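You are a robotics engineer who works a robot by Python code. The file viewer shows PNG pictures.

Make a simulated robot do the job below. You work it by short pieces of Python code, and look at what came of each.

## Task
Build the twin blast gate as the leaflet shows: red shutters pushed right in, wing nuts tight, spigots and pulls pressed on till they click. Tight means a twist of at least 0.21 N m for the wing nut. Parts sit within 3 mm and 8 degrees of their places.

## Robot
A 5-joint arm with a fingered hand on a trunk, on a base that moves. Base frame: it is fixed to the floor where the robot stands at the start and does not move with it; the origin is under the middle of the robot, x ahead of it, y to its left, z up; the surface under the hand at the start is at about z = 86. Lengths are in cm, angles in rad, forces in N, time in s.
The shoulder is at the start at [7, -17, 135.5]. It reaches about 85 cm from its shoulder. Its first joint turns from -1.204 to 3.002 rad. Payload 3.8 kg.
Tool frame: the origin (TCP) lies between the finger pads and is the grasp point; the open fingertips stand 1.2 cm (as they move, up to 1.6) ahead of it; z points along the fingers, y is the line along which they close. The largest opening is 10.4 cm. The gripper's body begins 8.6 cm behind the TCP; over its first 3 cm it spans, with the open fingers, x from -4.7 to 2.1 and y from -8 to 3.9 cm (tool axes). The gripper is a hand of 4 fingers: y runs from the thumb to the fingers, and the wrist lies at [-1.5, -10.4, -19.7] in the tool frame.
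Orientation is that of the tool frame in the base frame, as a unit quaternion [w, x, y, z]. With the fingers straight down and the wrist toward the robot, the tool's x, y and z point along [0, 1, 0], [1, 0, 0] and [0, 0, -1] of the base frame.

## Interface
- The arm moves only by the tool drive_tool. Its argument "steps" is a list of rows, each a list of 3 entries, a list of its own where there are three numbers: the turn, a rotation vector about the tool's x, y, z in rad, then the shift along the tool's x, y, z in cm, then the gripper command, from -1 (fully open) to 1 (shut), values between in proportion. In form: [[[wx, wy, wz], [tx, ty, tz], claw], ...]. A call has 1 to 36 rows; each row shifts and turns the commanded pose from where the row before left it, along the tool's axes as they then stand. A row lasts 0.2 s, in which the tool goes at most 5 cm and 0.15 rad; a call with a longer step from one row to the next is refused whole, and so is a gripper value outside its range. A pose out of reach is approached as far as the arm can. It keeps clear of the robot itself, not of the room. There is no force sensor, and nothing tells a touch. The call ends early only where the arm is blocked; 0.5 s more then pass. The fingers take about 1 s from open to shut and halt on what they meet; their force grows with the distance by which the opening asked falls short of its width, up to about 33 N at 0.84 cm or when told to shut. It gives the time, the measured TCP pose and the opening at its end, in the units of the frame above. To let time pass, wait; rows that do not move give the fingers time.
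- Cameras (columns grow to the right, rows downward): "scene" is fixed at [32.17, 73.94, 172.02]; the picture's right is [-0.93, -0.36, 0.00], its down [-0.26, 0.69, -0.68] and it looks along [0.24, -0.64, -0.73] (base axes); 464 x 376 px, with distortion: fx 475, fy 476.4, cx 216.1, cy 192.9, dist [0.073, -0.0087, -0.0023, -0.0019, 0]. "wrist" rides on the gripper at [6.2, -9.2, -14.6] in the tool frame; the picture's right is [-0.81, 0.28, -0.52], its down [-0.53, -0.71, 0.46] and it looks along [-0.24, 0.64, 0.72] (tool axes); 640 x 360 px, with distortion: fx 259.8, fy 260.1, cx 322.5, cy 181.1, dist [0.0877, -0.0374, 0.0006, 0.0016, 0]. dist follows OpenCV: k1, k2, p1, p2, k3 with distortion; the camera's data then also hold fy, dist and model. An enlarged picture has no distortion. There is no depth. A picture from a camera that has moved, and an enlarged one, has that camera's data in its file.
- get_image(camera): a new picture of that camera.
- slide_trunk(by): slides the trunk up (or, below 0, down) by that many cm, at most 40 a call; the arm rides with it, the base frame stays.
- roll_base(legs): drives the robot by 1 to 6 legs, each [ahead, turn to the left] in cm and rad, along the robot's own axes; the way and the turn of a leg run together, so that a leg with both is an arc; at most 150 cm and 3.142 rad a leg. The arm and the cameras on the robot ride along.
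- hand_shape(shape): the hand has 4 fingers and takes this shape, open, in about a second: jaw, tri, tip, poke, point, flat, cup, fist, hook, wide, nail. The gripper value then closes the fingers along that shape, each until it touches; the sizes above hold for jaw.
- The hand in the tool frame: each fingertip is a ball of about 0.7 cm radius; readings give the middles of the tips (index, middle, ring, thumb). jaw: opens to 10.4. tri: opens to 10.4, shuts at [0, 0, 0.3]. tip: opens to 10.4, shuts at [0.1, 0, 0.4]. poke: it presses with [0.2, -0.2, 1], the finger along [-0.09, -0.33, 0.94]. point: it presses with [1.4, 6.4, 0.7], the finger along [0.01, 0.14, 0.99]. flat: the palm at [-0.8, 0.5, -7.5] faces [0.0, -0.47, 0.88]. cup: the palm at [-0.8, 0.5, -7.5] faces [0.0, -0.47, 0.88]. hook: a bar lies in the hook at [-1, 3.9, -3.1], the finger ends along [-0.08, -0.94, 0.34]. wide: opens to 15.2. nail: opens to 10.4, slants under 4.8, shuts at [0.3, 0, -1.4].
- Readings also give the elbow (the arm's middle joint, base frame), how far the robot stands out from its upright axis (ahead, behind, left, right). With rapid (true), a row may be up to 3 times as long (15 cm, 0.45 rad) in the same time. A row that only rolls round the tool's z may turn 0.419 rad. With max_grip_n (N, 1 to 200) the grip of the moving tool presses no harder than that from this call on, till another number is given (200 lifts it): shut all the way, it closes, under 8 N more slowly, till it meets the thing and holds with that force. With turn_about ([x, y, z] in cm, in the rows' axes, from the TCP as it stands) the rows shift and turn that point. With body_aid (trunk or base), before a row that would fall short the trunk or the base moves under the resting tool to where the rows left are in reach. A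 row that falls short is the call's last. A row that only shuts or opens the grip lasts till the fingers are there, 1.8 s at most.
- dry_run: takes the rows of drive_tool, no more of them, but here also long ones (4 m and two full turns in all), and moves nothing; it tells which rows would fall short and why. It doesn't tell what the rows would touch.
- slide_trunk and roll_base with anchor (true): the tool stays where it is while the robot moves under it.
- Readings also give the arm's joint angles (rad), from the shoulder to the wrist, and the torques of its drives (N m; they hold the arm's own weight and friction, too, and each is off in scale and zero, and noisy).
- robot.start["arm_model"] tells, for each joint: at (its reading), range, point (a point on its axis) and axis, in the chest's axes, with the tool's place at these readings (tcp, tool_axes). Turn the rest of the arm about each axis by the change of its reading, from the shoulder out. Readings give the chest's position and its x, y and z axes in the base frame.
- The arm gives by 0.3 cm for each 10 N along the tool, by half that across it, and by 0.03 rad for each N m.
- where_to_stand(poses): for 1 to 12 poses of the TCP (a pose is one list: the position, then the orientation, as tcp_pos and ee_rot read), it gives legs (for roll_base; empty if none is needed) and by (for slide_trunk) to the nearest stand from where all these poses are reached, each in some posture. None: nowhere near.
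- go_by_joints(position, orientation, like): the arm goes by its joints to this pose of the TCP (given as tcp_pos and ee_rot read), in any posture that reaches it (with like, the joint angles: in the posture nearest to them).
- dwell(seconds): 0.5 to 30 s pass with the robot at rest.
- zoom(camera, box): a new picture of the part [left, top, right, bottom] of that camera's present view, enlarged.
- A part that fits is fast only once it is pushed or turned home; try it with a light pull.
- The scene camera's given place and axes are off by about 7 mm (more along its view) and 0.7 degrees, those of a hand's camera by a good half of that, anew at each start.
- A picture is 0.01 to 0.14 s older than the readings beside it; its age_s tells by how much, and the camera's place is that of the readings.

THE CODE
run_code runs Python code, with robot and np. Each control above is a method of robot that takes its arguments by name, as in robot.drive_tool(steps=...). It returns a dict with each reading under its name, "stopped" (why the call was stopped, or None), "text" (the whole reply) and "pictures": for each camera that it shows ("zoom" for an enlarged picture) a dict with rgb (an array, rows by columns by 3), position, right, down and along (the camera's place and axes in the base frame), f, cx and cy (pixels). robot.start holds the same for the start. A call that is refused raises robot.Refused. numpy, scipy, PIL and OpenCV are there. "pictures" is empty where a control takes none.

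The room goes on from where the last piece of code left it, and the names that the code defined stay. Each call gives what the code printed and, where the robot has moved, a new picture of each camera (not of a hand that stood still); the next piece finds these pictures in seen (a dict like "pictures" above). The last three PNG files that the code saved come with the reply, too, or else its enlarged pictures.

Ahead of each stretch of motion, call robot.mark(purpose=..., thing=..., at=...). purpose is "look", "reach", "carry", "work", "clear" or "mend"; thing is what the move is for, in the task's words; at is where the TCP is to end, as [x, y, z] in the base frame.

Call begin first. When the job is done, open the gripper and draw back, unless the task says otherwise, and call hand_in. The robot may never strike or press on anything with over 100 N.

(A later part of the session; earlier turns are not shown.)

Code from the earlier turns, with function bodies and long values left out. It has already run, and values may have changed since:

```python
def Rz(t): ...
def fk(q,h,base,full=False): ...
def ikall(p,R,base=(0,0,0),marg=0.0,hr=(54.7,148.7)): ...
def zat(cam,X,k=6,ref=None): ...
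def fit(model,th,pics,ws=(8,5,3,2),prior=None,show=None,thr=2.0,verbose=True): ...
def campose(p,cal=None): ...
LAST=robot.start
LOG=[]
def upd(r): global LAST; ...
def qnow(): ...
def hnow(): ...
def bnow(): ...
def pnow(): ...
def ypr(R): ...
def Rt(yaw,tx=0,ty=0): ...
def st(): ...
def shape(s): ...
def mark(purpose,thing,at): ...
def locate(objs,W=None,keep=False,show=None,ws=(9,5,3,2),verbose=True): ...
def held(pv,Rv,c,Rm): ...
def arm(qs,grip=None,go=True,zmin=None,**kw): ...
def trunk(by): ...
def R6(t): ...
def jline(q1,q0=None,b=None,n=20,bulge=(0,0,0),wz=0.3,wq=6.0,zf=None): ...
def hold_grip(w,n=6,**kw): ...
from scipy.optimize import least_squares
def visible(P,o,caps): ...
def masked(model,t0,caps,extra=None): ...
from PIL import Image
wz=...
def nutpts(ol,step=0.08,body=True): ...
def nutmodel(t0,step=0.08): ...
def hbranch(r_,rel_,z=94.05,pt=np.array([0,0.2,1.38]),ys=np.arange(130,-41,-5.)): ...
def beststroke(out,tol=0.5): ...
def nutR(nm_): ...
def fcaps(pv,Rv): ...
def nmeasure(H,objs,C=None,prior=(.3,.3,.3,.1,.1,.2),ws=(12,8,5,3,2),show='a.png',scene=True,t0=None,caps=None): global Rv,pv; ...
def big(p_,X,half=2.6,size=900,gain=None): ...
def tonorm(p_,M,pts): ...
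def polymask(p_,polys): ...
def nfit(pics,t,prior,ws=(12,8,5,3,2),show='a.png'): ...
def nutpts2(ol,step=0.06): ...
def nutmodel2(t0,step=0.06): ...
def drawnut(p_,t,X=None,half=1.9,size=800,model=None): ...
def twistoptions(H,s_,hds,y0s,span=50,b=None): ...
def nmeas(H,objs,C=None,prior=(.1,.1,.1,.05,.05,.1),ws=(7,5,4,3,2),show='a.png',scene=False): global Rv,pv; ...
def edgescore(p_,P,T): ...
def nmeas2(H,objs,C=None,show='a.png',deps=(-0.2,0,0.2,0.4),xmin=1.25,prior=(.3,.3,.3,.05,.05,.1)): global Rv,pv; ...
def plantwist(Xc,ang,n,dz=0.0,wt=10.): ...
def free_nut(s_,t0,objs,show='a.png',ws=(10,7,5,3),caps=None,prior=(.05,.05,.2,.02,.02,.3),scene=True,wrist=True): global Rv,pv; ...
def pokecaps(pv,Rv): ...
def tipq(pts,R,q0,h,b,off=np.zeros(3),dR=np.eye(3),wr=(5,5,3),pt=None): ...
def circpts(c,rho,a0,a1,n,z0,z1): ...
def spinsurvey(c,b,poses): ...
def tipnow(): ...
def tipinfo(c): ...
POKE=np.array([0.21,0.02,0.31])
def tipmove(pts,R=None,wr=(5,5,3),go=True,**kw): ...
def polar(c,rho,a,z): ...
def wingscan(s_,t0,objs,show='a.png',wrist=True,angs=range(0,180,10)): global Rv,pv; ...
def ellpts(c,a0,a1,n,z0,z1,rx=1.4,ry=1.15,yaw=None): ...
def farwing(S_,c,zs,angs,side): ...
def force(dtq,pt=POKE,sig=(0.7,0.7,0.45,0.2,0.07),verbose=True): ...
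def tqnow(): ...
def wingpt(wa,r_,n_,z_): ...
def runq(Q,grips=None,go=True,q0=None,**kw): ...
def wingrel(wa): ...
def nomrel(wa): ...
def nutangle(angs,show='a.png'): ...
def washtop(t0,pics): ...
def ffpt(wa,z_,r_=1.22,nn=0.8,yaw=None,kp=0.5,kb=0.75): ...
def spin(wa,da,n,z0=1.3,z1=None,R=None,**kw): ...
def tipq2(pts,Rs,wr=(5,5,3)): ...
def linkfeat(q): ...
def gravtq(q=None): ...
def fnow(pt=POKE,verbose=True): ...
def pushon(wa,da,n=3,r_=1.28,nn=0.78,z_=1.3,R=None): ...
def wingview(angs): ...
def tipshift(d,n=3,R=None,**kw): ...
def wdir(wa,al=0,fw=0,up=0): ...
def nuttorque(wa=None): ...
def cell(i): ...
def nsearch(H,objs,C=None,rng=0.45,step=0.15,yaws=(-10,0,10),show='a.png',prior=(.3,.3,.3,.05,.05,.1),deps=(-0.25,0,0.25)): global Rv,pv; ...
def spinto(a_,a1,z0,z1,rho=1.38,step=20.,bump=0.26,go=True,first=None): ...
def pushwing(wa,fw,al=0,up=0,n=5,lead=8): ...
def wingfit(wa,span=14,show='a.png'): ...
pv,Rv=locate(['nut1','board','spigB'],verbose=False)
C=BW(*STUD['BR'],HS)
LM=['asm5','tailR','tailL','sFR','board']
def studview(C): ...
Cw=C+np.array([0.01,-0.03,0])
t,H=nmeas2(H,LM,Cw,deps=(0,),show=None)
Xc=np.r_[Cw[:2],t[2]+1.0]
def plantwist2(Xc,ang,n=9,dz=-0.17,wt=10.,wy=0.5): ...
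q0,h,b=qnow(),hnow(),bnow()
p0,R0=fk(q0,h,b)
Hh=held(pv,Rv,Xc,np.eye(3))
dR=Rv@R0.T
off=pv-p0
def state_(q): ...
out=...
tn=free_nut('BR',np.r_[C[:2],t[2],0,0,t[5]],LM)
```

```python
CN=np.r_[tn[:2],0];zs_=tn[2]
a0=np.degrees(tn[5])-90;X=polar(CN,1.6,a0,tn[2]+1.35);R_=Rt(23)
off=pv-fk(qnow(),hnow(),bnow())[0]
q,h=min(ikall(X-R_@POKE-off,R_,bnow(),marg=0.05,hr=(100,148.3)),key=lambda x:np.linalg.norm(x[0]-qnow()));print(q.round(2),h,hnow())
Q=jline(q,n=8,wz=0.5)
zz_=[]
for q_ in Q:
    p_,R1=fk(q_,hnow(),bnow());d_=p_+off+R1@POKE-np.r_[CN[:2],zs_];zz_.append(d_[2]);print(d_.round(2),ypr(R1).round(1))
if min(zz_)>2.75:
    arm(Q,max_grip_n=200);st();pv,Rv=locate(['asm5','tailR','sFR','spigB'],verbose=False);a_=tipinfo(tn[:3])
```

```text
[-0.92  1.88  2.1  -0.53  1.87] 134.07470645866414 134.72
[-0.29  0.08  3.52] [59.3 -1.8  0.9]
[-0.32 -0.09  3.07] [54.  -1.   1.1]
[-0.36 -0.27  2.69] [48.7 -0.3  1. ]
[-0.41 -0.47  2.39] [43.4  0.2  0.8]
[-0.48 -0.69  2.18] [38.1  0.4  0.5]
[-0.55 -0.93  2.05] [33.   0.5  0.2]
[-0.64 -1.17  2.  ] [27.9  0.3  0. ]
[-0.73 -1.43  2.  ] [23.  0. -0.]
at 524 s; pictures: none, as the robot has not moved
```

```python
arm(Q,max_grip_n=200);st()
LM=['asm5','tailR','sFR','spigB']
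pv,Rv=locate(LM,verbose=False);a_=tipinfo(tn[:3])
d_=tipnow()-tn[:3]
if 1.42<np.hypot(*d_[:2])<1.9: trunk(1.36-d_[2]);st()
tn2=free_nut('BR',tn,LM,wrist=True);a_=tipinfo(tn[:3]);Rspin=Rv.copy()
```

```text
t 526.6 tcp [ 49.98 -16.94  95.87] ypr [22.842 -0.032  0.159] w 0.0 q [-0.923  1.874  2.1   -0.525  1.874] h 134.69 base [-1.21   1.05  22.849] moderr [-0.039  0.073 -0.049] [-0.     0.    -0.002] tq [ 7.2   7.    0.58 -0.2   0.26]
tip rho 1.61 ang -117.8 z 2.00 finger [0.22 0.   0.38]
t 527.2 tcp [ 49.93 -17.07  95.33] ypr [22.842 -0.032  0.159] w 0.0 q [-0.923  1.871  2.098 -0.524  1.873] h 134.19 base [-1.28   1.12  22.849] moderr [-0.037 -0.045 -0.045] [-0.001  0.    -0.   ] tq [ 7.53  7.44  0.75 -0.12  0.25]
fit [ 50.534 -15.484  93.556  -0.021  -0.014  -0.462] n 560 med 0.78 inl 0.63
nut off [-0.01  -0.062 -0.643] tilt [-1.2 -0.8] wing -26.5
tip rho 1.62 ang -117.1 z 1.38 finger [0.22 0.   0.38]
at 527 s; pictures: scene, wrist, a.png
```

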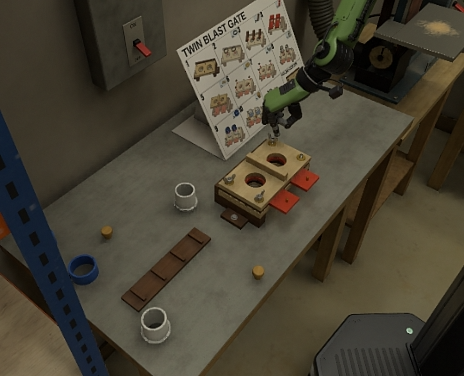

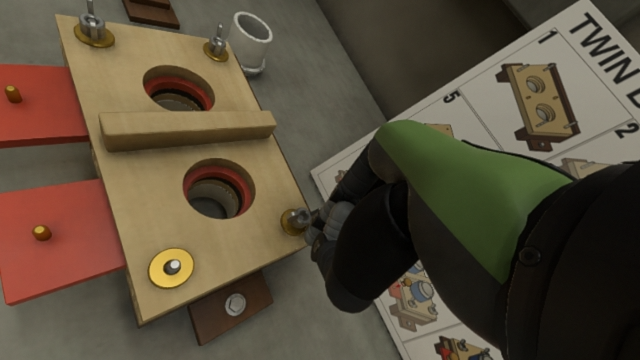

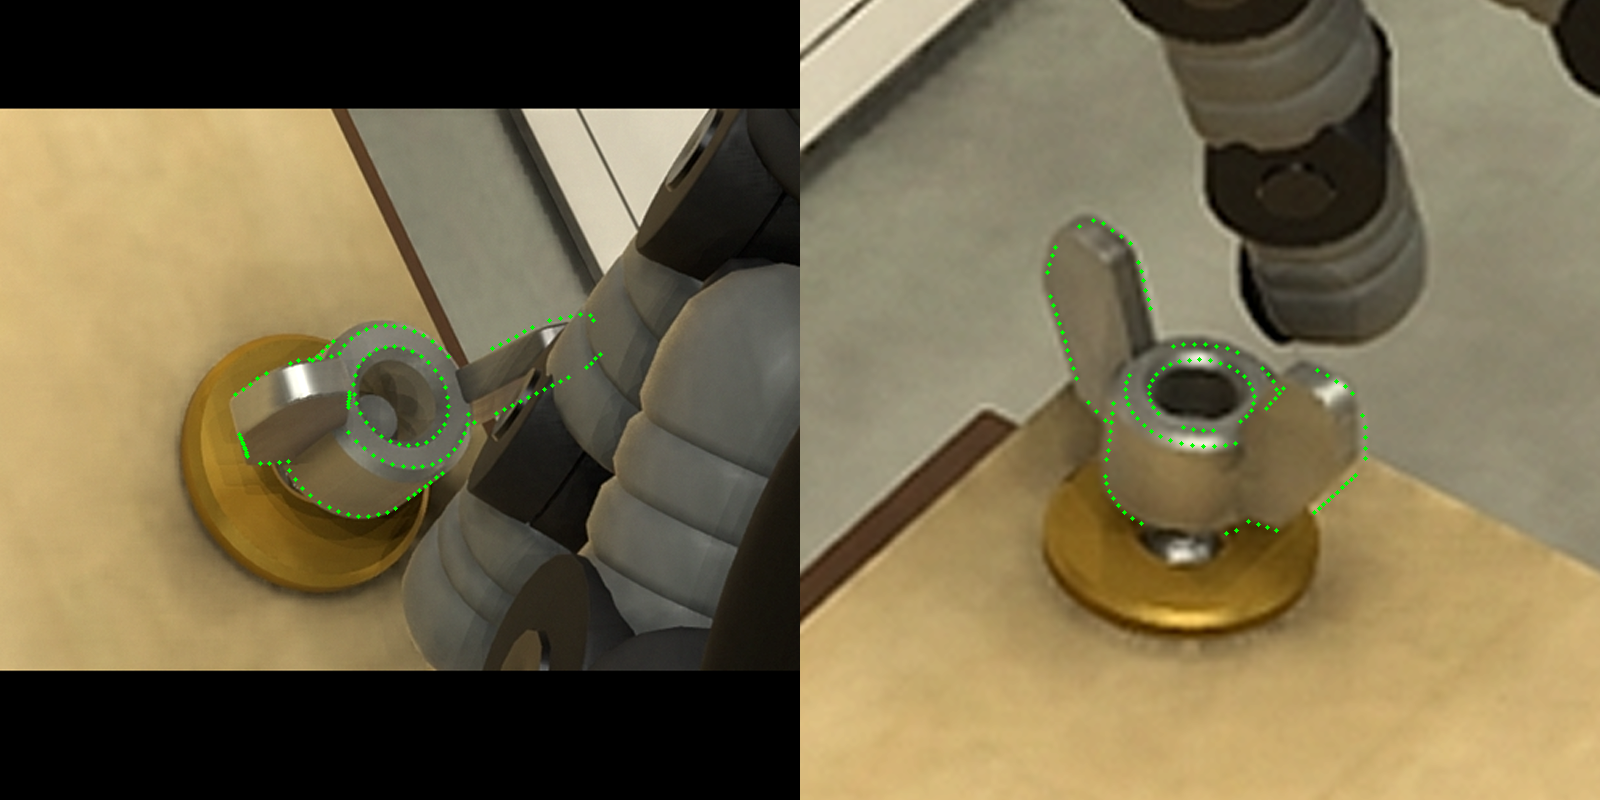

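```python
spinto(a_,-705,tn[2]+1.38,tn[2]+1.38-0.15,first=[1.52,1.45],bump=0.28)
t0=tn.copy();t0[2]-=0.14
LM=['asm5','tailR','tailL','sFR','spigB']
tn,a_=wingscan('BR',t0,LM);fnow()
```

```text
dev [0.   3.26 3.91 3.75] step 0.07
t 533.7 tcp [ 51.79 -15.49  95.11] ypr [19.839  4.167 -1.246] w 0.0 q [-1.035  2.169  2.049 -0.538  2.201] h 134.15 base [-1.41   0.48  22.947] moderr [0.14  0.52  0.026] [ 0.004 -0.001  0.   ] tq [10.7   6.83  0.12 -0.23  0.23]
fit [ 50.557 -15.493  93.538  -0.019   0.025   1.246] n 390 med 0.36 inl 0.74
nut off [ 0.014 -0.064 -0.66 ] tilt [-1.1  1.4] wing 71.4
tip rho 1.00 ang 15.1 z 1.29 finger [0.28 0.29 0.35]
real tip rho 1.26, behind wing by 128 deg; normal 0.99 along -0.77
F [-0.5  0.5  2.4] |F| 2.5 dir 131 resid [-0.1   0.91  0.01  0.01 -0.04]
at 534 s; pictures: scene, wrist, a.png
```

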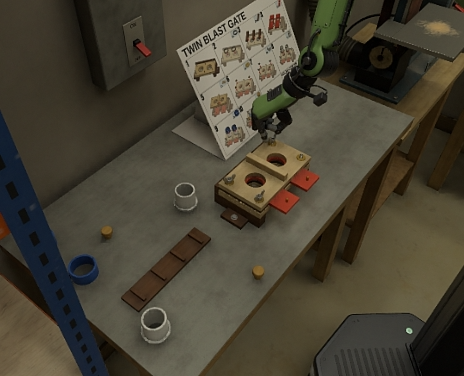

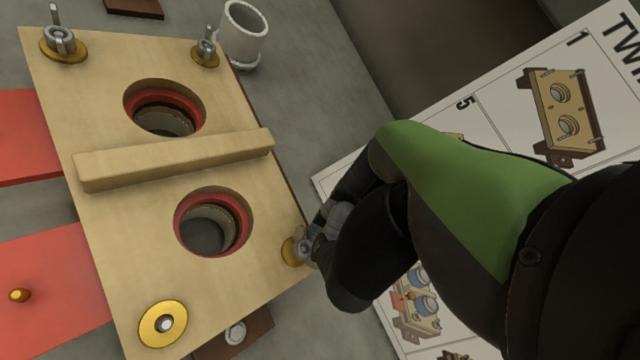

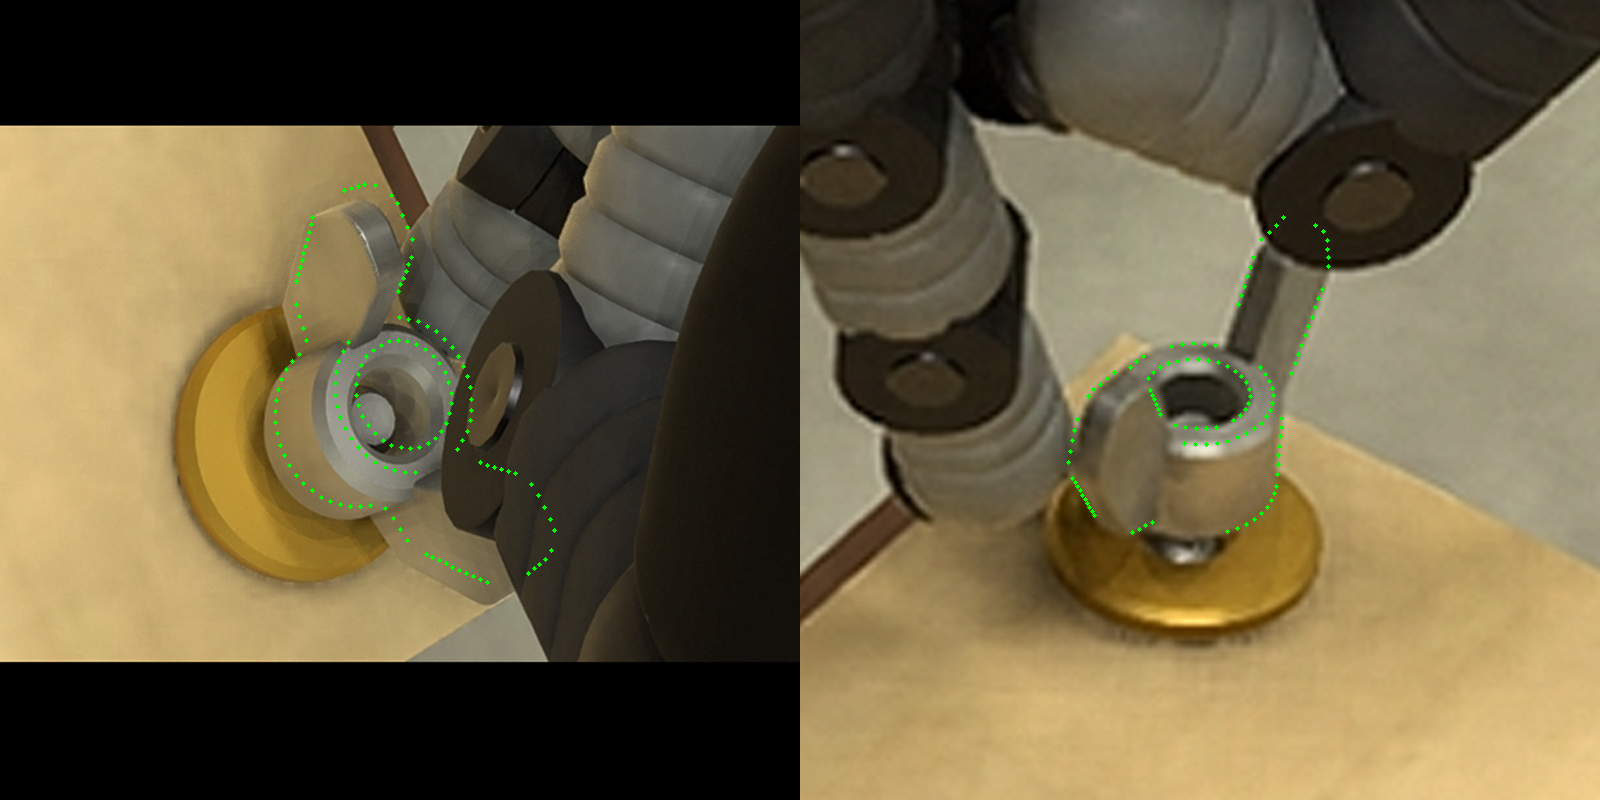

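```python
pv,Rv=locate(LM,show='b.png')
def nutz(wa,z0,C,show='a.png'):
    S_=zat('scene',np.r_[CN[:2],z0+0.9],6);cp=pokecaps(pv,Rv);t=np.r_[CN[:2],z0,0,0,np.radians(wa)]
    t=fit(masked(nutmodel(t,0.05),t,cp),t,[S_],ws=(6,4,3,2),prior=[.002,.002,.2,.0005,.0005,.1],verbose=False)
    if show: Image.fromarray(drawnut(S_,t,half=2.6,model=nutmodel)).save(show)
    print('wing %.1f z %.3f'%(np.degrees(t[5]),t[2]-C[2]));return t
t=nutz(71.4,C[2]-0.62,C);print(CN,C);tipinfo(np.r_[CN[:2],t[2]]);print(LAST['chest axes'],LAST['robot x, y, heading'],LOG[-2]['robot x, y, heading'])
```

```text
vis [ 51.587 -15.416  95.136] [19.831  3.99  -1.098] adj [ 2.277 -5.772  0.484 -0.145  0.37   0.063] n [('asm5', 210), ('tailR', 33), ('tailL', 20), ('sFR', 21), ('spigB', 105)] med 0.45 inl 0.82
wing 72.1 z -0.629
[ 50.573 -15.464   0.   ] [ 50.563 -15.428  94.199]
tip rho 0.97 ang 14.2 z 1.25 finger [0.28 0.29 0.35]
[[0.9209, 0.3899, 0.002], [-0.3899, 0.9209, 0.004], [-0.0002, -0.0045, 1.0]] [-1.27, 1.38, 0.405] [-1.27, 1.38, 0.403]
at 534 s; pictures: b.png, a.png
```

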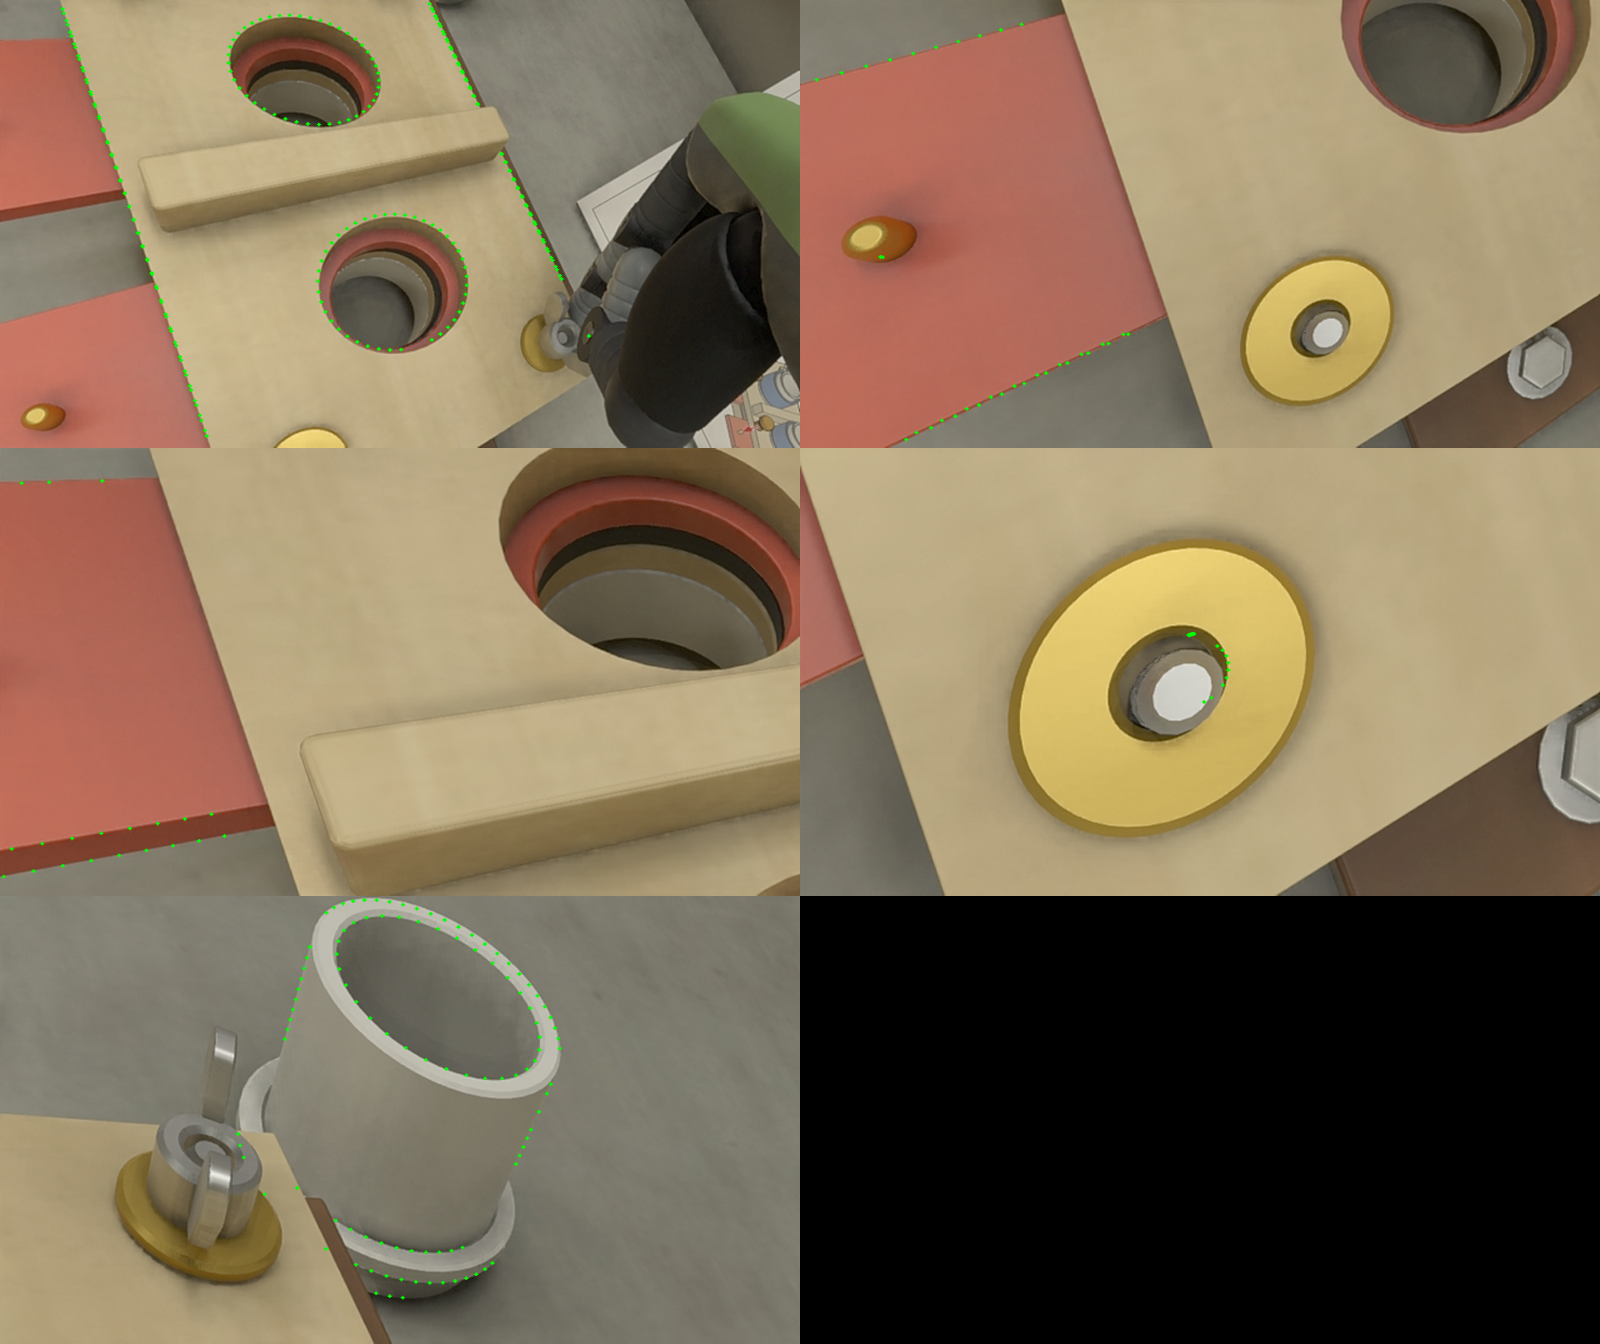

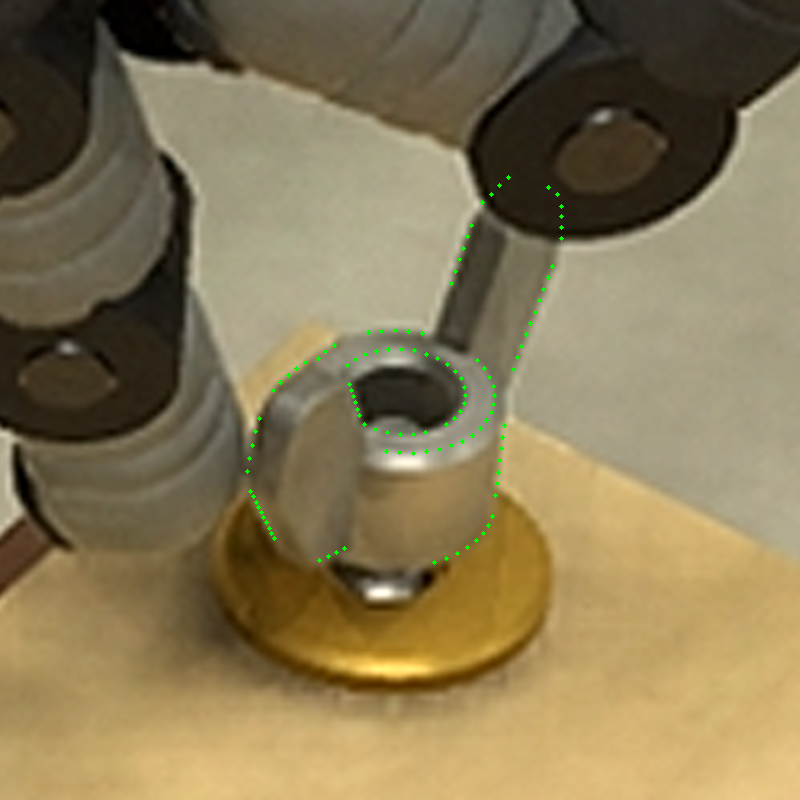

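```python
for l in LOG[-70:]:
    if 'chest axes' in l:
        a=np.array(l['chest axes']);hd=np.arctan2(a[0,1],a[0,0]);up=Rz(hd).T@a[2]
        print('%.1f'%l['time_s'],'hd %.0f'%np.degrees(hd),'tilt fwd %.1f left %.1f mrad'%(up[0]*1e3,up[1]*1e3),l['chest position'],l['robot x, y, heading'][:2],l['tcp_pos'])
```

```text
407.1 hd 54 tilt fwd -2.2 left 0.6 mrad [-1.57, 1.04, 139.56] [-1.35, 0.86] [47.08, 4.81, 94.75]
408.4 hd 54 tilt fwd -2.2 left 2.0 mrad [-1.58, 1.01, 139.54] [-1.35, 0.86] [47.43, 5.34, 94.93]
410.5 hd 54 tilt fwd -1.6 left 1.5 mrad [-1.62, 1.07, 139.75] [-1.35, 0.86] [47.24, 4.68, 94.73]
411.6 hd 54 tilt fwd -2.0 left 2.0 mrad [-1.58, 1.02, 139.72] [-1.35, 0.86] [47.73, 4.94, 94.7]
412.8 hd 54 tilt fwd -1.1 left 2.5 mrad [-1.61, 1.32, 139.68] [-1.35, 0.87] [48.05, 5.16, 94.83]
413.9 hd 54 tilt fwd -0.9 left 4.3 mrad [-1.78, 1.38, 139.65] [-1.35, 0.87] [48.18, 5.47, 94.68]
414.8 hd 54 tilt fwd -0.3 left 1.0 mrad [-1.34, 1.18, 139.67] [-1.35, 0.87] [48.12, 5.26, 94.68]
415.9 hd 54 tilt fwd -0.0 left -0.3 mrad [-1.15, 1.12, 139.72] [-1.35, 0.87] [47.52, 5.25, 94.52]
417.7 hd 54 tilt fwd -0.7 left 0.1 mrad [-1.24, 1.08, 139.71] [-1.35, 0.87] [49.36, 4.91, 94.47]
419.4 hd 54 tilt fwd -0.4 left -0.2 mrad [-1.33, 1.05, 139.65] [-1.35, 0.87] [47.58, 4.97, 94.41]
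420.9 hd 54 tilt fwd 0.0 left 3.7 mrad [-1.55, 1.43, 139.76] [-1.35, 0.86] [47.83, 4.67, 94.59]
422.0 hd 54 tilt fwd 0.3 left 5.5 mrad [-1.82, 1.59, 139.65] [-1.35, 0.86] [47.81, 4.53, 94.63]
423.1 hd 54 tilt fwd 0.6 left 6.4 mrad [-1.89, 1.73, 139.66] [-1.35, 0.87] [48.16, 4.76, 94.67]
425.1 hd 54 tilt fwd 0.1 left -0.4 mrad [-1.23, 1.13, 139.68] [-1.35, 0.87] [47.73, 5.23, 97.18]
426.6 hd 65 tilt fwd 0.4 left -0.0 mrad [-1.22, 1.2, 139.87] [-1.35, 1.03] [46.09, 14.51, 97.1]
427.5 hd 65 tilt fwd -0.1 left -0.4 mrad [-1.26, 1.02, 139.77] [-1.35, 1.03] [46.1, 14.47, 97.11]
429.7 hd 65 tilt fwd -0.0 left -0.2 mrad [-1.27, 1.04, 139.77] [-1.35, 1.03] [49.94, 14.75, 97.59]
431.4 hd 65 tilt fwd -0.1 left -0.0 mrad [-1.17, 1.18, 129.63] [-1.35, 1.03] [49.96, 14.67, 87.3]
432.2 hd 65 tilt fwd -0.1 left -0.2 mrad [-1.15, 1.14, 129.35] [-1.35, 1.03] [49.8, 14.59, 87.13]
434.1 hd 65 tilt fwd -0.8 left 0.3 mrad [-1.36, 1.12, 129.37] [-1.35, 1.03] [49.68, 14.63, 87.23]
435.6 hd 65 tilt fwd 0.2 left -0.6 mrad [-1.21, 1.16, 137.26] [-1.35, 1.03] [49.94, 14.71, 95.0]
437.9 hd 65 tilt fwd -0.1 left -0.4 mrad [-1.23, 1.1, 137.36] [-1.35, 1.03] [52.66, 20.85, 97.3]
439.5 hd 45 tilt fwd 0.6 left 0.2 mrad [-1.2, 1.14, 137.3] [-1.17, 1.03] [56.02, 1.52, 97.25]
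440.3 hd 45 tilt fwd -0.1 left -0.4 mrad [-1.27, 1.04, 137.36] [-1.17, 1.03] [56.0, 1.23, 97.2]
441.2 hd 45 tilt fwd -0.0 left -0.1 mrad [-1.26, 1.18, 135.77] [-1.17, 1.03] [56.03, 1.36, 95.82]
442.0 hd 45 tilt fwd -0.1 left -0.3 mrad [-1.34, 1.05, 135.15] [-1.17, 1.03] [56.08, 1.23, 95.21]
444.2 hd 45 tilt fwd -0.0 left -0.3 mrad [-1.17, 1.19, 134.94] [-1.17, 1.03] [56.13, 1.13, 94.82]
445.9 hd 45 tilt fwd -0.0 left -0.3 mrad [-1.17, 1.19, 134.94] [-1.17, 1.03] [56.07, 1.18, 94.75]
447.0 hd 45 tilt fwd 0.3 left -0.6 mrad [-1.16, 1.21, 138.0] [-1.17, 1.03] [56.15, 1.17, 97.88]
448.6 hd 45 tilt fwd -0.0 left -0.3 mrad [-1.21, 1.21, 138.0] [-1.17, 1.03] [56.1, 1.17, 97.91]
449.6 hd 45 tilt fwd -0.1 left -0.4 mrad [-1.21, 1.2, 138.0] [-1.17, 1.03] [57.28, 1.55, 98.01]
450.6 hd 45 tilt fwd -0.2 left 0.1 mrad [-1.25, 1.17, 135.42] [-1.17, 1.03] [57.33, 1.59, 95.46]
454.9 hd 45 tilt fwd 0.1 left -0.3 mrad [-1.24, 1.13, 135.32] [-1.17, 1.03] [57.19, 1.32, 95.05]
462.7 hd 45 tilt fwd 0.4 left -0.3 mrad [-1.11, 1.0, 135.13] [-1.17, 1.03] [57.3, 1.14, 94.94]
470.4 hd 45 tilt fwd 0.1 left -0.1 mrad [-1.27, 1.09, 135.32] [-1.17, 1.03] [57.05, 1.3, 95.12]
481.6 hd 45 tilt fwd 0.9 left -1.6 mrad [-1.03, 1.09, 135.37] [-1.17, 1.03] [55.67, -0.5, 94.93]
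483.7 hd 45 tilt fwd -0.1 left -0.4 mrad [-1.26, 1.09, 135.36] [-1.17, 1.03] [56.87, -0.34, 94.58]
485.0 hd 45 tilt fwd -0.3 left -3.1 mrad [-0.95, 0.76, 135.39] [-1.17, 1.03] [56.23, -0.19, 94.63]
486.1 hd 45 tilt fwd 0.5 left -10.5 mrad [-0.25, 0.19, 135.32] [-1.17, 1.03] [56.14, -0.36, 94.69]
487.5 hd 45 tilt fwd -0.0 left -0.3 mrad [-1.35, 1.03, 135.42] [-1.18, 1.02] [56.99, -0.42, 94.6]
488.2 hd 45 tilt fwd -0.1 left 0.0 mrad [-1.3, 1.09, 137.19] [-1.17, 1.03] [56.92, -0.28, 96.31]
489.4 hd 45 tilt fwd 0.1 left -0.1 mrad [-1.27, 1.1, 137.19] [-1.17, 1.03] [55.33, 2.47, 97.73]
490.4 hd 45 tilt fwd -0.1 left 0.1 mrad [-1.33, 1.01, 133.99] [-1.17, 1.03] [55.16, 2.53, 94.53]
491.9 hd 45 tilt fwd -0.6 left 3.1 mrad [-1.6, 1.33, 134.02] [-1.18, 1.02] [55.88, 2.28, 94.51]
493.2 hd 45 tilt fwd -1.3 left 5.2 mrad [-1.81, 1.5, 134.05] [-1.17, 1.02] [56.41, 2.41, 94.53]
494.3 hd 45 tilt fwd 0.1 left 0.0 mrad [-1.18, 1.23, 134.01] [-1.16, 1.04] [56.54, 2.81, 94.45]
495.3 hd 45 tilt fwd 0.1 left -0.6 mrad [-1.17, 1.15, 137.52] [-1.17, 1.03] [56.52, 2.81, 98.0]
496.6 hd 45 tilt fwd 0.1 left -0.4 mrad [-1.22, 1.12, 143.9] [-1.17, 1.03] [56.53, 2.81, 104.47]
498.0 hd 50 tilt fwd 0.7 left 0.2 mrad [-1.27, 1.16, 143.93] [-1.16, 1.13] [56.06, 7.94, 104.47]
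498.9 hd 50 tilt fwd -0.1 left -0.3 mrad [-1.22, 1.1, 143.96] [-1.16, 1.13] [56.21, 7.72, 104.55]
501.6 hd 50 tilt fwd -0.1 left -0.3 mrad [-1.23, 1.1, 143.95] [-1.16, 1.13] [63.56, 11.27, 101.67]
503.8 hd 50 tilt fwd -0.2 left -0.3 mrad [-1.24, 1.11, 143.95] [-1.16, 1.13] [70.7, 15.62, 94.38]
505.2 hd 50 tilt fwd -0.1 left -0.1 mrad [-1.33, 1.12, 136.92] [-1.16, 1.13] [70.96, 15.7, 87.41]
505.7 hd 50 tilt fwd -0.3 left 0.0 mrad [-1.35, 1.11, 136.93] [-1.16, 1.13] [70.87, 15.84, 87.24]
507.6 hd 50 tilt fwd -0.5 left 0.3 mrad [-1.41, 1.13, 136.9] [-1.16, 1.13] [70.9, 15.87, 87.18]
508.8 hd 50 tilt fwd 0.2 left -0.4 mrad [-1.2, 1.11, 141.73] [-1.16, 1.13] [70.99, 15.74, 92.02]
512.8 hd 50 tilt fwd 0.3 left -0.2 mrad [-1.21, 1.14, 141.78] [-1.16, 1.13] [52.58, 10.07, 105.01]
514.7 hd 23 tilt fwd 0.4 left 0.0 mrad [-1.26, 1.2, 141.73] [-1.27, 1.38] [50.73, -15.42, 105.01]
516.2 hd 23 tilt fwd -0.1 left 0.0 mrad [-1.23, 1.08, 134.42] [-1.27, 1.38] [50.76, -15.43, 97.58]
517.0 hd 23 tilt fwd 0.1 left -0.4 mrad [-1.19, 1.04, 134.42] [-1.27, 1.38] [50.56, -15.3, 97.48]
517.9 hd 23 tilt fwd -0.1 left -0.1 mrad [-1.3, 1.21, 132.77] [-1.27, 1.38] [50.47, -15.45, 95.93]
518.6 hd 23 tilt fwd 0.1 left -0.3 mrad [-1.26, 1.2, 132.73] [-1.27, 1.38] [50.48, -15.17, 95.99]
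519.2 hd 23 tilt fwd 0.2 left -0.4 mrad [-1.35, 1.14, 132.29] [-1.27, 1.38] [50.57, -15.29, 95.51]
519.8 hd 23 tilt fwd 0.1 left -0.4 mrad [-1.16, 1.03, 131.87] [-1.27, 1.38] [50.46, -15.3, 94.95]
521.8 hd 23 tilt fwd 0.0 left -0.2 mrad [-1.17, 1.03, 131.89] [-1.27, 1.38] [50.42, -15.31, 94.95]
522.9 hd 23 tilt fwd 0.1 left -0.6 mrad [-1.17, 1.05, 134.72] [-1.27, 1.38] [50.55, -15.33, 97.97]
524.5 hd 23 tilt fwd -0.0 left -0.3 mrad [-1.2, 1.07, 134.72] [-1.27, 1.38] [50.57, -15.25, 97.95]
526.6 hd 23 tilt fwd -0.1 left -0.5 mrad [-1.21, 1.05, 134.69] [-1.27, 1.38] [49.98, -16.94, 95.87]
527.2 hd 23 tilt fwd 0.3 left -0.4 mrad [-1.28, 1.12, 134.19] [-1.27, 1.38] [49.93, -17.07, 95.33]
533.7 hd 23 tilt fwd -1.9 left -4.1 mrad [-1.41, 0.48, 134.15] [-1.27, 1.38] [51.79, -15.49, 95.11]
at 534 s; pictures: none, as the robot has not moved
```

```python
upd(robot.dwell(seconds=0.5));st();print(LAST['chest axes'],LAST['fingertips'][0])
pv,Rv=locate(LM);fnow()
tn=free_nut('BR',t,LM);tipinfo(tn[:3])
```

```text
t 534.2 tcp [ 51.68 -14.96  95.33] ypr [19.666  4.381 -1.544] w 0.0 q [-1.035  2.176  2.047 -0.536  2.208] h 134.12 base [-1.42   1.55  22.849] moderr [-0.058 -0.043  0.206] [-0.003  0.001 -0.001] tq [ 9.5   5.46 -0.16 -0.42  0.28]
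[[0.9215, 0.3883, 0.0005], [-0.3883, 0.9215, -0.0036], [-0.0018, 0.0031, 1.0]] [0.21, 0.1, 0.3]
vis [ 51.573 -14.996  95.3  ] [19.711  4.135 -1.425] adj [ 2.    -3.08   0.561 -0.037  0.118  0.024] n [('asm5', 209), ('tailR', 30), ('tailL', 23), ('sFR', 13), ('spigB', 100)] med 0.36 inl 0.85
F [ 0.8  0.2 -1.7] |F| 1.9 dir 16 resid [-0.33 -0.14  0.24 -0.1   0.05]
fit [ 50.499 -15.437  93.434   0.011   0.026   1.26 ] n 504 med 0.58 inl 0.66
nut off [-0.058 -0.029 -0.765] tilt [0.6 1.5] wing 72.2
tip rho 1.25 ang 33.5 z 1.53 finger [0.21 0.1  0.3 ]
at 534 s; pictures: scene, wrist, a.png
```

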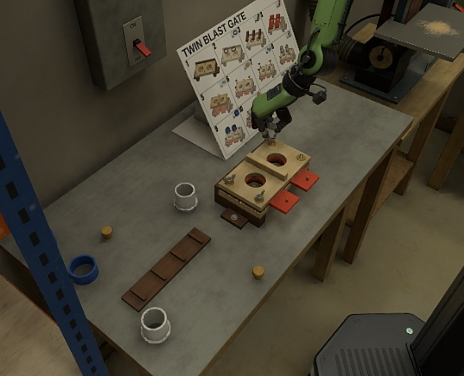

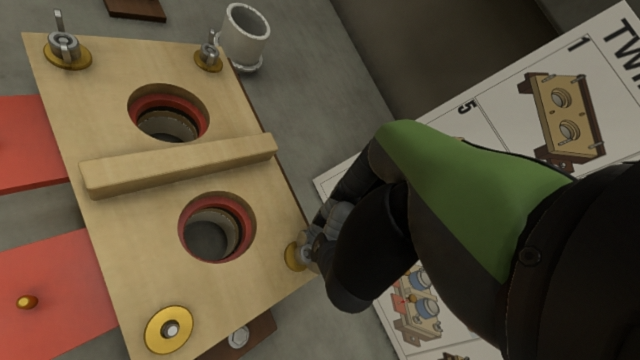

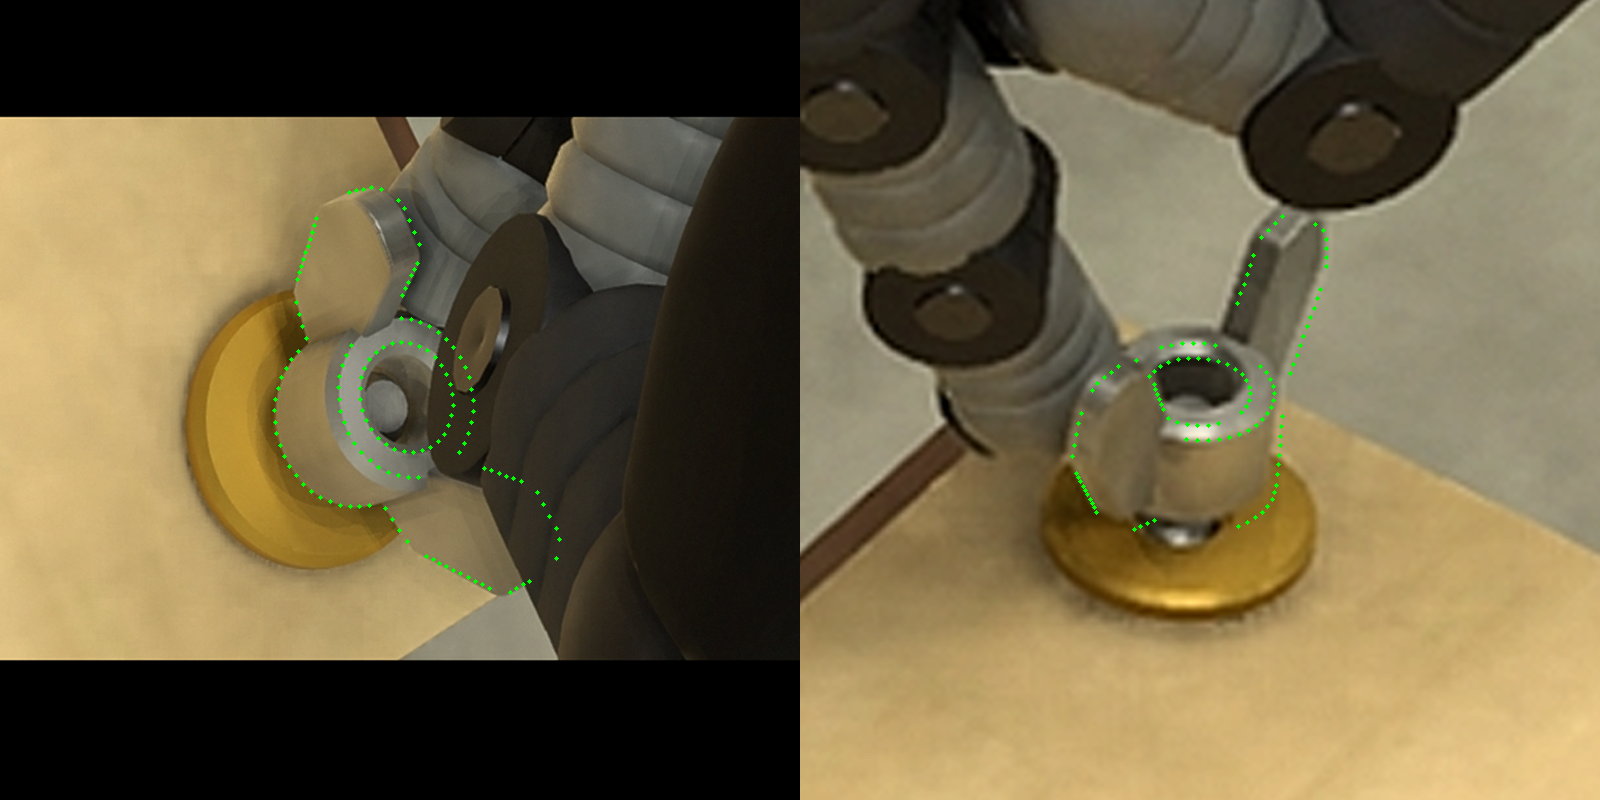

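```python
upd(robot.dwell(seconds=2.0));st();print(LAST['chest axes'],LAST['fingertips'][0])
pv,Rv=locate(LM);fnow()
tn=free_nut('BR',t,LM);tipinfo(tn[:3]);t=nutz(np.degrees(tn[5]),t[2],C,None)
```

```text
t 536.2 tcp [ 52.07 -15.23  95.13] ypr [19.836  4.261 -1.312] w 0.0 q [-1.035  2.176  2.049 -0.538  2.21 ] h 134.13 base [-1.2    1.15  22.849] moderr [ 0.163  0.054 -0.008] [0.001 0.    0.004] tq [ 9.8   5.71  0.14 -0.13  0.23]
[[0.9215, 0.3883, -0.0002], [-0.3883, 0.9215, 0.0002], [0.0002, -0.0001, 1.0]] [0.18, 0.02, 0.29]
vis [ 51.801 -15.263  95.115] [19.795  4.187 -1.307] adj [ 0.173 -3.413  1.557 -0.062  0.015 -0.041] n [('asm5', 221), ('tailR', 32), ('tailL', 19), ('sFR', 32), ('spigB', 94)] med 0.63 inl 0.84
F [-0.5  0.3 -0.4] |F| 0.7 dir 149 resid [-0.01  0.13 -0.01  0.   -0.01]
fit [ 50.495 -15.423  93.458   0.011   0.025   1.252] n 539 med 0.52 inl 0.65
nut off [-0.066 -0.016 -0.74 ] tilt [0.6 1.4] wing 71.8
tip rho 1.29 ang 16.0 z 1.34 finger [0.18 0.02 0.29]
wing 72.1 z -0.627
at 536 s; pictures: scene, wrist, a.png
```

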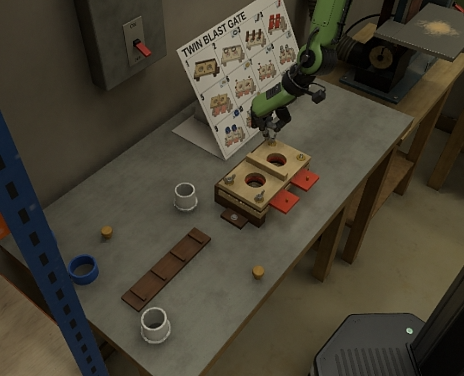

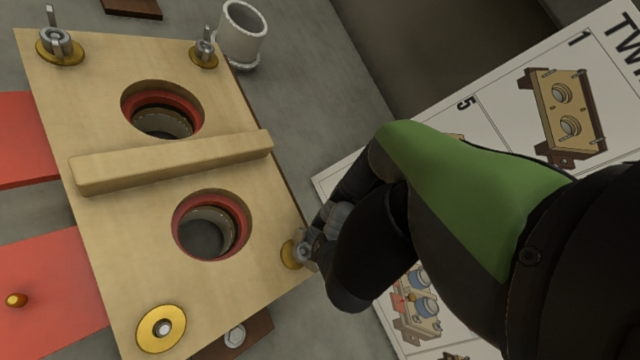

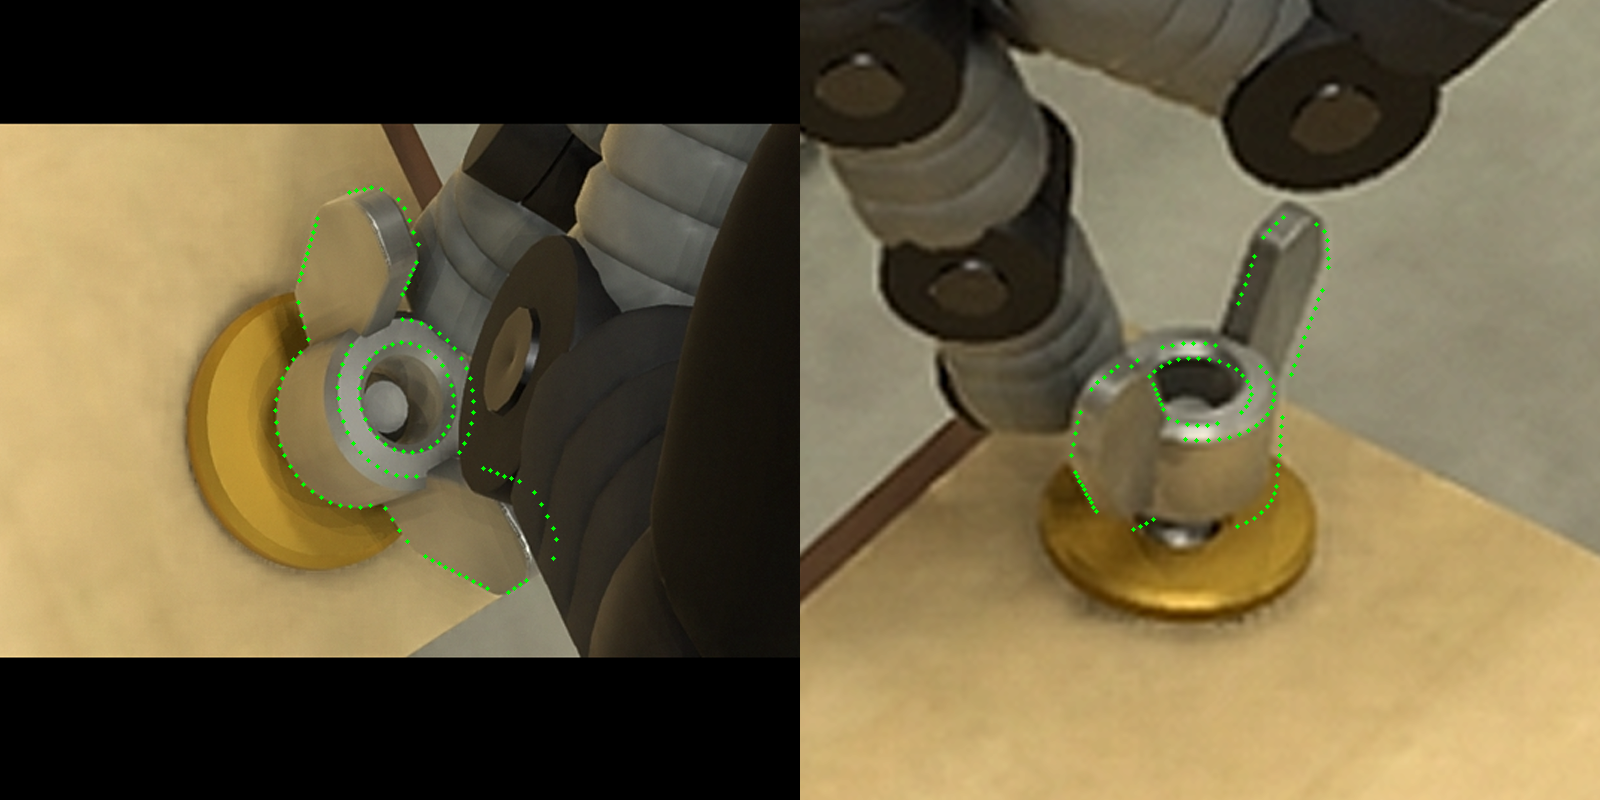

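```python
def nutw(wa,z):
    """nut's place as the wrist camera has it, the height being known"""
    p_=wz(locate.W,np.r_[CN[:2],z+0.9],6);p_.pop('mask',None);cp=pokecaps(pv,Rv);t=np.r_[CN[:2],z,0,0,np.radians(wa)]
    t=fit(masked(nutmodel(t,0.05),t,cp),t,[p_],ws=(12,8,5,3,2),prior=[.2,.2,.001,.0005,.0005,.1],verbose=False);print('wrist nut',(t[:3]-C).round(3),'wing %.1f'%np.degrees(t[5]));return t
tw=nutw(72,t[2]);CN=np.r_[tw[:2],0];zs_=t[2]
def gb(rel,c,w): return np.exp(-(((rel-c+180)%360-180)/w)**2)
def spinpts(a_,a1,z0,z1,step=18.):
    n=max(3,int(round(abs(a1-a_)/step)));s=np.linspace(0,1,n+1)[1:];a=a_+(a1-a_)*s;rel=a-ypr(Rspin)[0]
    r_=1.38+0.24*gb(rel,78,32)-0.24*gb(rel,12,32);z_=z0+(z1-z0)*s+1.3-0.2*gb(rel,90,45)+0.1*gb(rel,5,35)
    return np.c_[CN[0]+r_*np.cos(np.radians(a)),CN[1]+r_*np.sin(np.radians(a)),z_]
def spin2(a_,a1,z0,z1,go=True,step=18.):
    pts=spinpts(a_,a1,z0,z1,step);mark('work','wing nut',pts[-1]-Rv@POKE);Q=tipmove(pts,R=Rspin,go=go)
    if go: st()
    return Q
def spincheck(wexp,zexp):
    global pv,Rv,t,a_,zs_
    a=np.array(LAST['chest axes']);print('tilt mrad',(a[2,:2]*1e3).round(1))
    pv,Rv=locate(LM,verbose=False);S_=zat('scene',np.r_[C[:2],zexp+0.9],6);o_=campose(S_)[0];cp=pokecaps(pv,Rv);sc=[];angs=np.arange(0,180,3.)
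    for a in angs:
        t0=np.r_[CS[:2],zexp,0,0,np.radians(a)];P,T=nutpts(R6(t0).T@(o_-t0[:3]),0.06,body=False);P=P@R6(t0).T+t0[:3];T=T@R6(t0).T;k_=visible(P,o_,cp);sc.append(edgescore(S_,P[k_],T[k_]) if k_.sum()>10 else 0)
    t=np.r_[CS[:2],zexp,0,0,np.radians(angs[int(np.argmax(sc))])]
    t=fit(masked(nutmodel(t,0.05),t,cp),t,[S_],ws=(6,4,3,2),prior=[.002,.002,.2,.0005,.0005,.1],verbose=False);zs_=t[2]
    W_=wz(locate.W,t[:3]+[0,0,0.9],6);W_.pop('mask',None)
    Image.fromarray(np.hstack([drawnut(W_,np.r_[CN[:2],t[2:]],half=3.0,size=700,model=nutmodel),drawnut(S_,t,half=3.0,size=700,model=nutmodel)])).save('a.png')
    w=np.degrees(t[5]);w=w+180*np.round((wexp-w)/180);print('wing %.1f (expected %.0f) z %.3f'%(w,wexp,t[2]-C[2]));a_=tipinfo(np.r_[CN[:2],t[2]]);nuttorque(w);return w
CS=np.array([50.573,-15.464])
a_=tipinfo(np.r_[CN[:2],zs_])
spin2(a_,-400,zs_,zs_-0.09)
wa=spincheck(-436,zs_-0.09)
```

```text
wrist nut [-0.104  0.019 -0.627] wing 71.8
tip rho 1.33 ang 15.0 z 1.23 finger [0.18 0.02 0.29]
dev [0.   3.51 4.1  4.11] step 0.07
t 541.2 tcp [ 51.78 -16.7   95.07] ypr [21.28   3.242 -0.133] w 0.0 q [-0.991  2.059  2.035 -0.485  2.079] h 133.97 base [-1.16   1.05  22.837] moderr [-0.062 -0.04   0.024] [ 0.002  0.001 -0.   ] tq [ 8.37  6.92  0.9  -0.08  0.27]
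tilt mrad [ 0.4 -0.7]
wing -419.0 (expected -436) z -0.729
tip rho 1.54 ang -40.2 z 1.36 finger [0.27 0.36 0.41]
F [-1.8 -0.3  1.2] |F| 2.2 dir -172 resid [-0.44  0.56  0.28 -0.11  0.04]
tip along 1.46 normal 0.84 z 1.24 | Fn 1.7 Fa -0.7 Fz 1.2 | twist 0.024 Nm
at 541 s; pictures: scene, wrist, a.png
```

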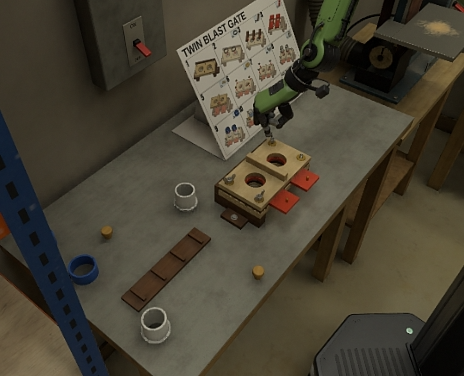

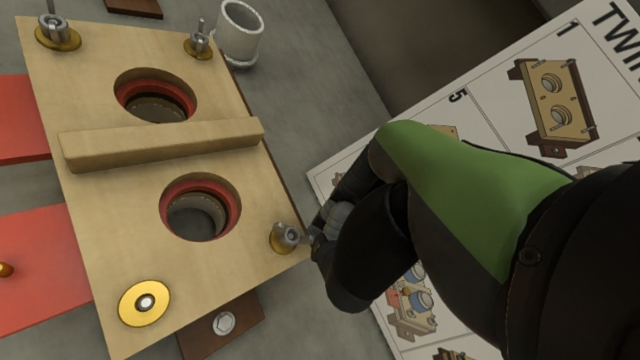

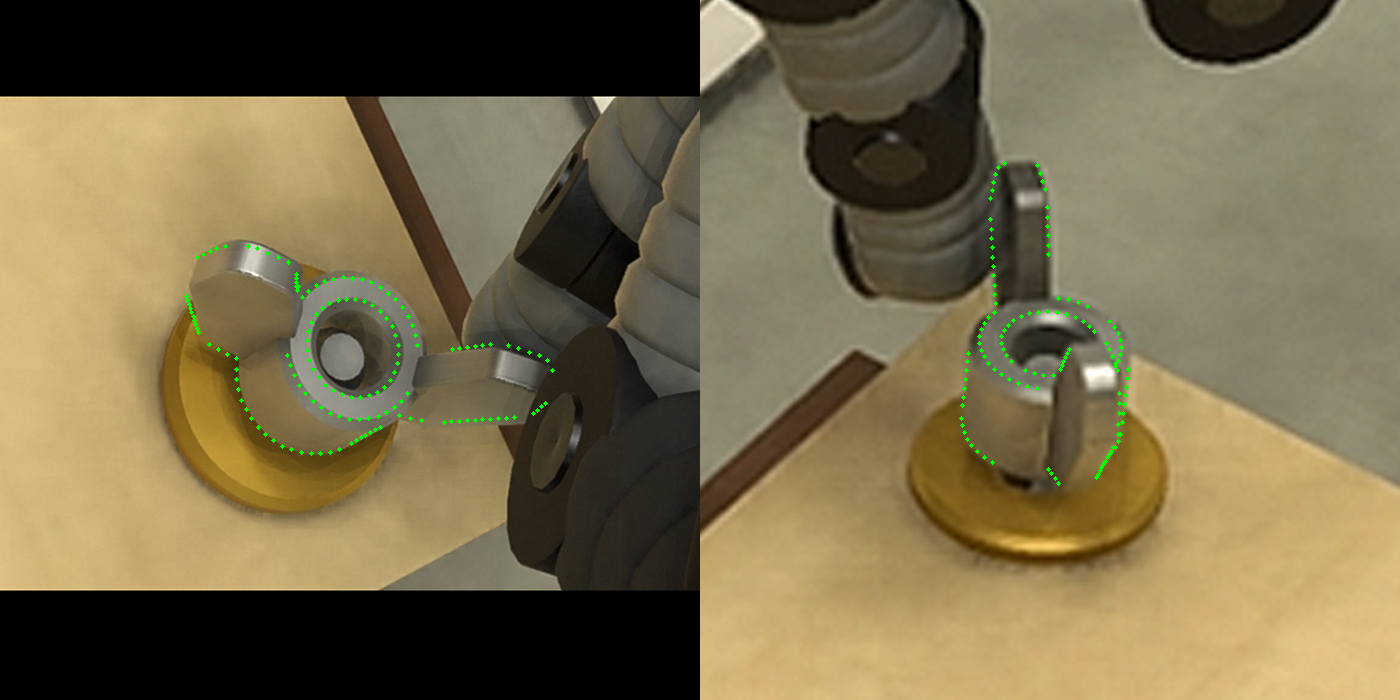

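```python
spin2(a_,-405,zs_,zs_-0.1)
wa=spincheck(-785,zs_-0.1)
```

```text
dev [0.   3.69 4.24 4.33] step 0.07
t 545.7 tcp [ 51.44 -16.47  95.  ] ypr [21.526  3.463 -0.415] w 0.0 q [-0.997  2.063  2.044 -0.494  2.079] h 134.12 base [-1.16   1.09  22.842] moderr [-0.022  0.042 -0.045] [ 0.    -0.002  0.001] tq [ 8.56  5.64  0.51 -0.21  0.14]
tilt mrad [ 0.3 -0.2]
wing -781.5 (expected -785) z -0.828
tip rho 1.21 ang -48.4 z 1.35 finger [0.14 0.53 0.43]
F [-3.9 -3.7  4.2] |F| 6.8 dir -137 resid [-0.01 -0.23  0.03 -0.01  0.02]
tip along 1.31 normal 0.76 z 1.21 | Fn 5.2 Fa 1.4 Fz 4.2 | twist 0.070 Nm
at 546 s; pictures: scene, wrist, a.png
```

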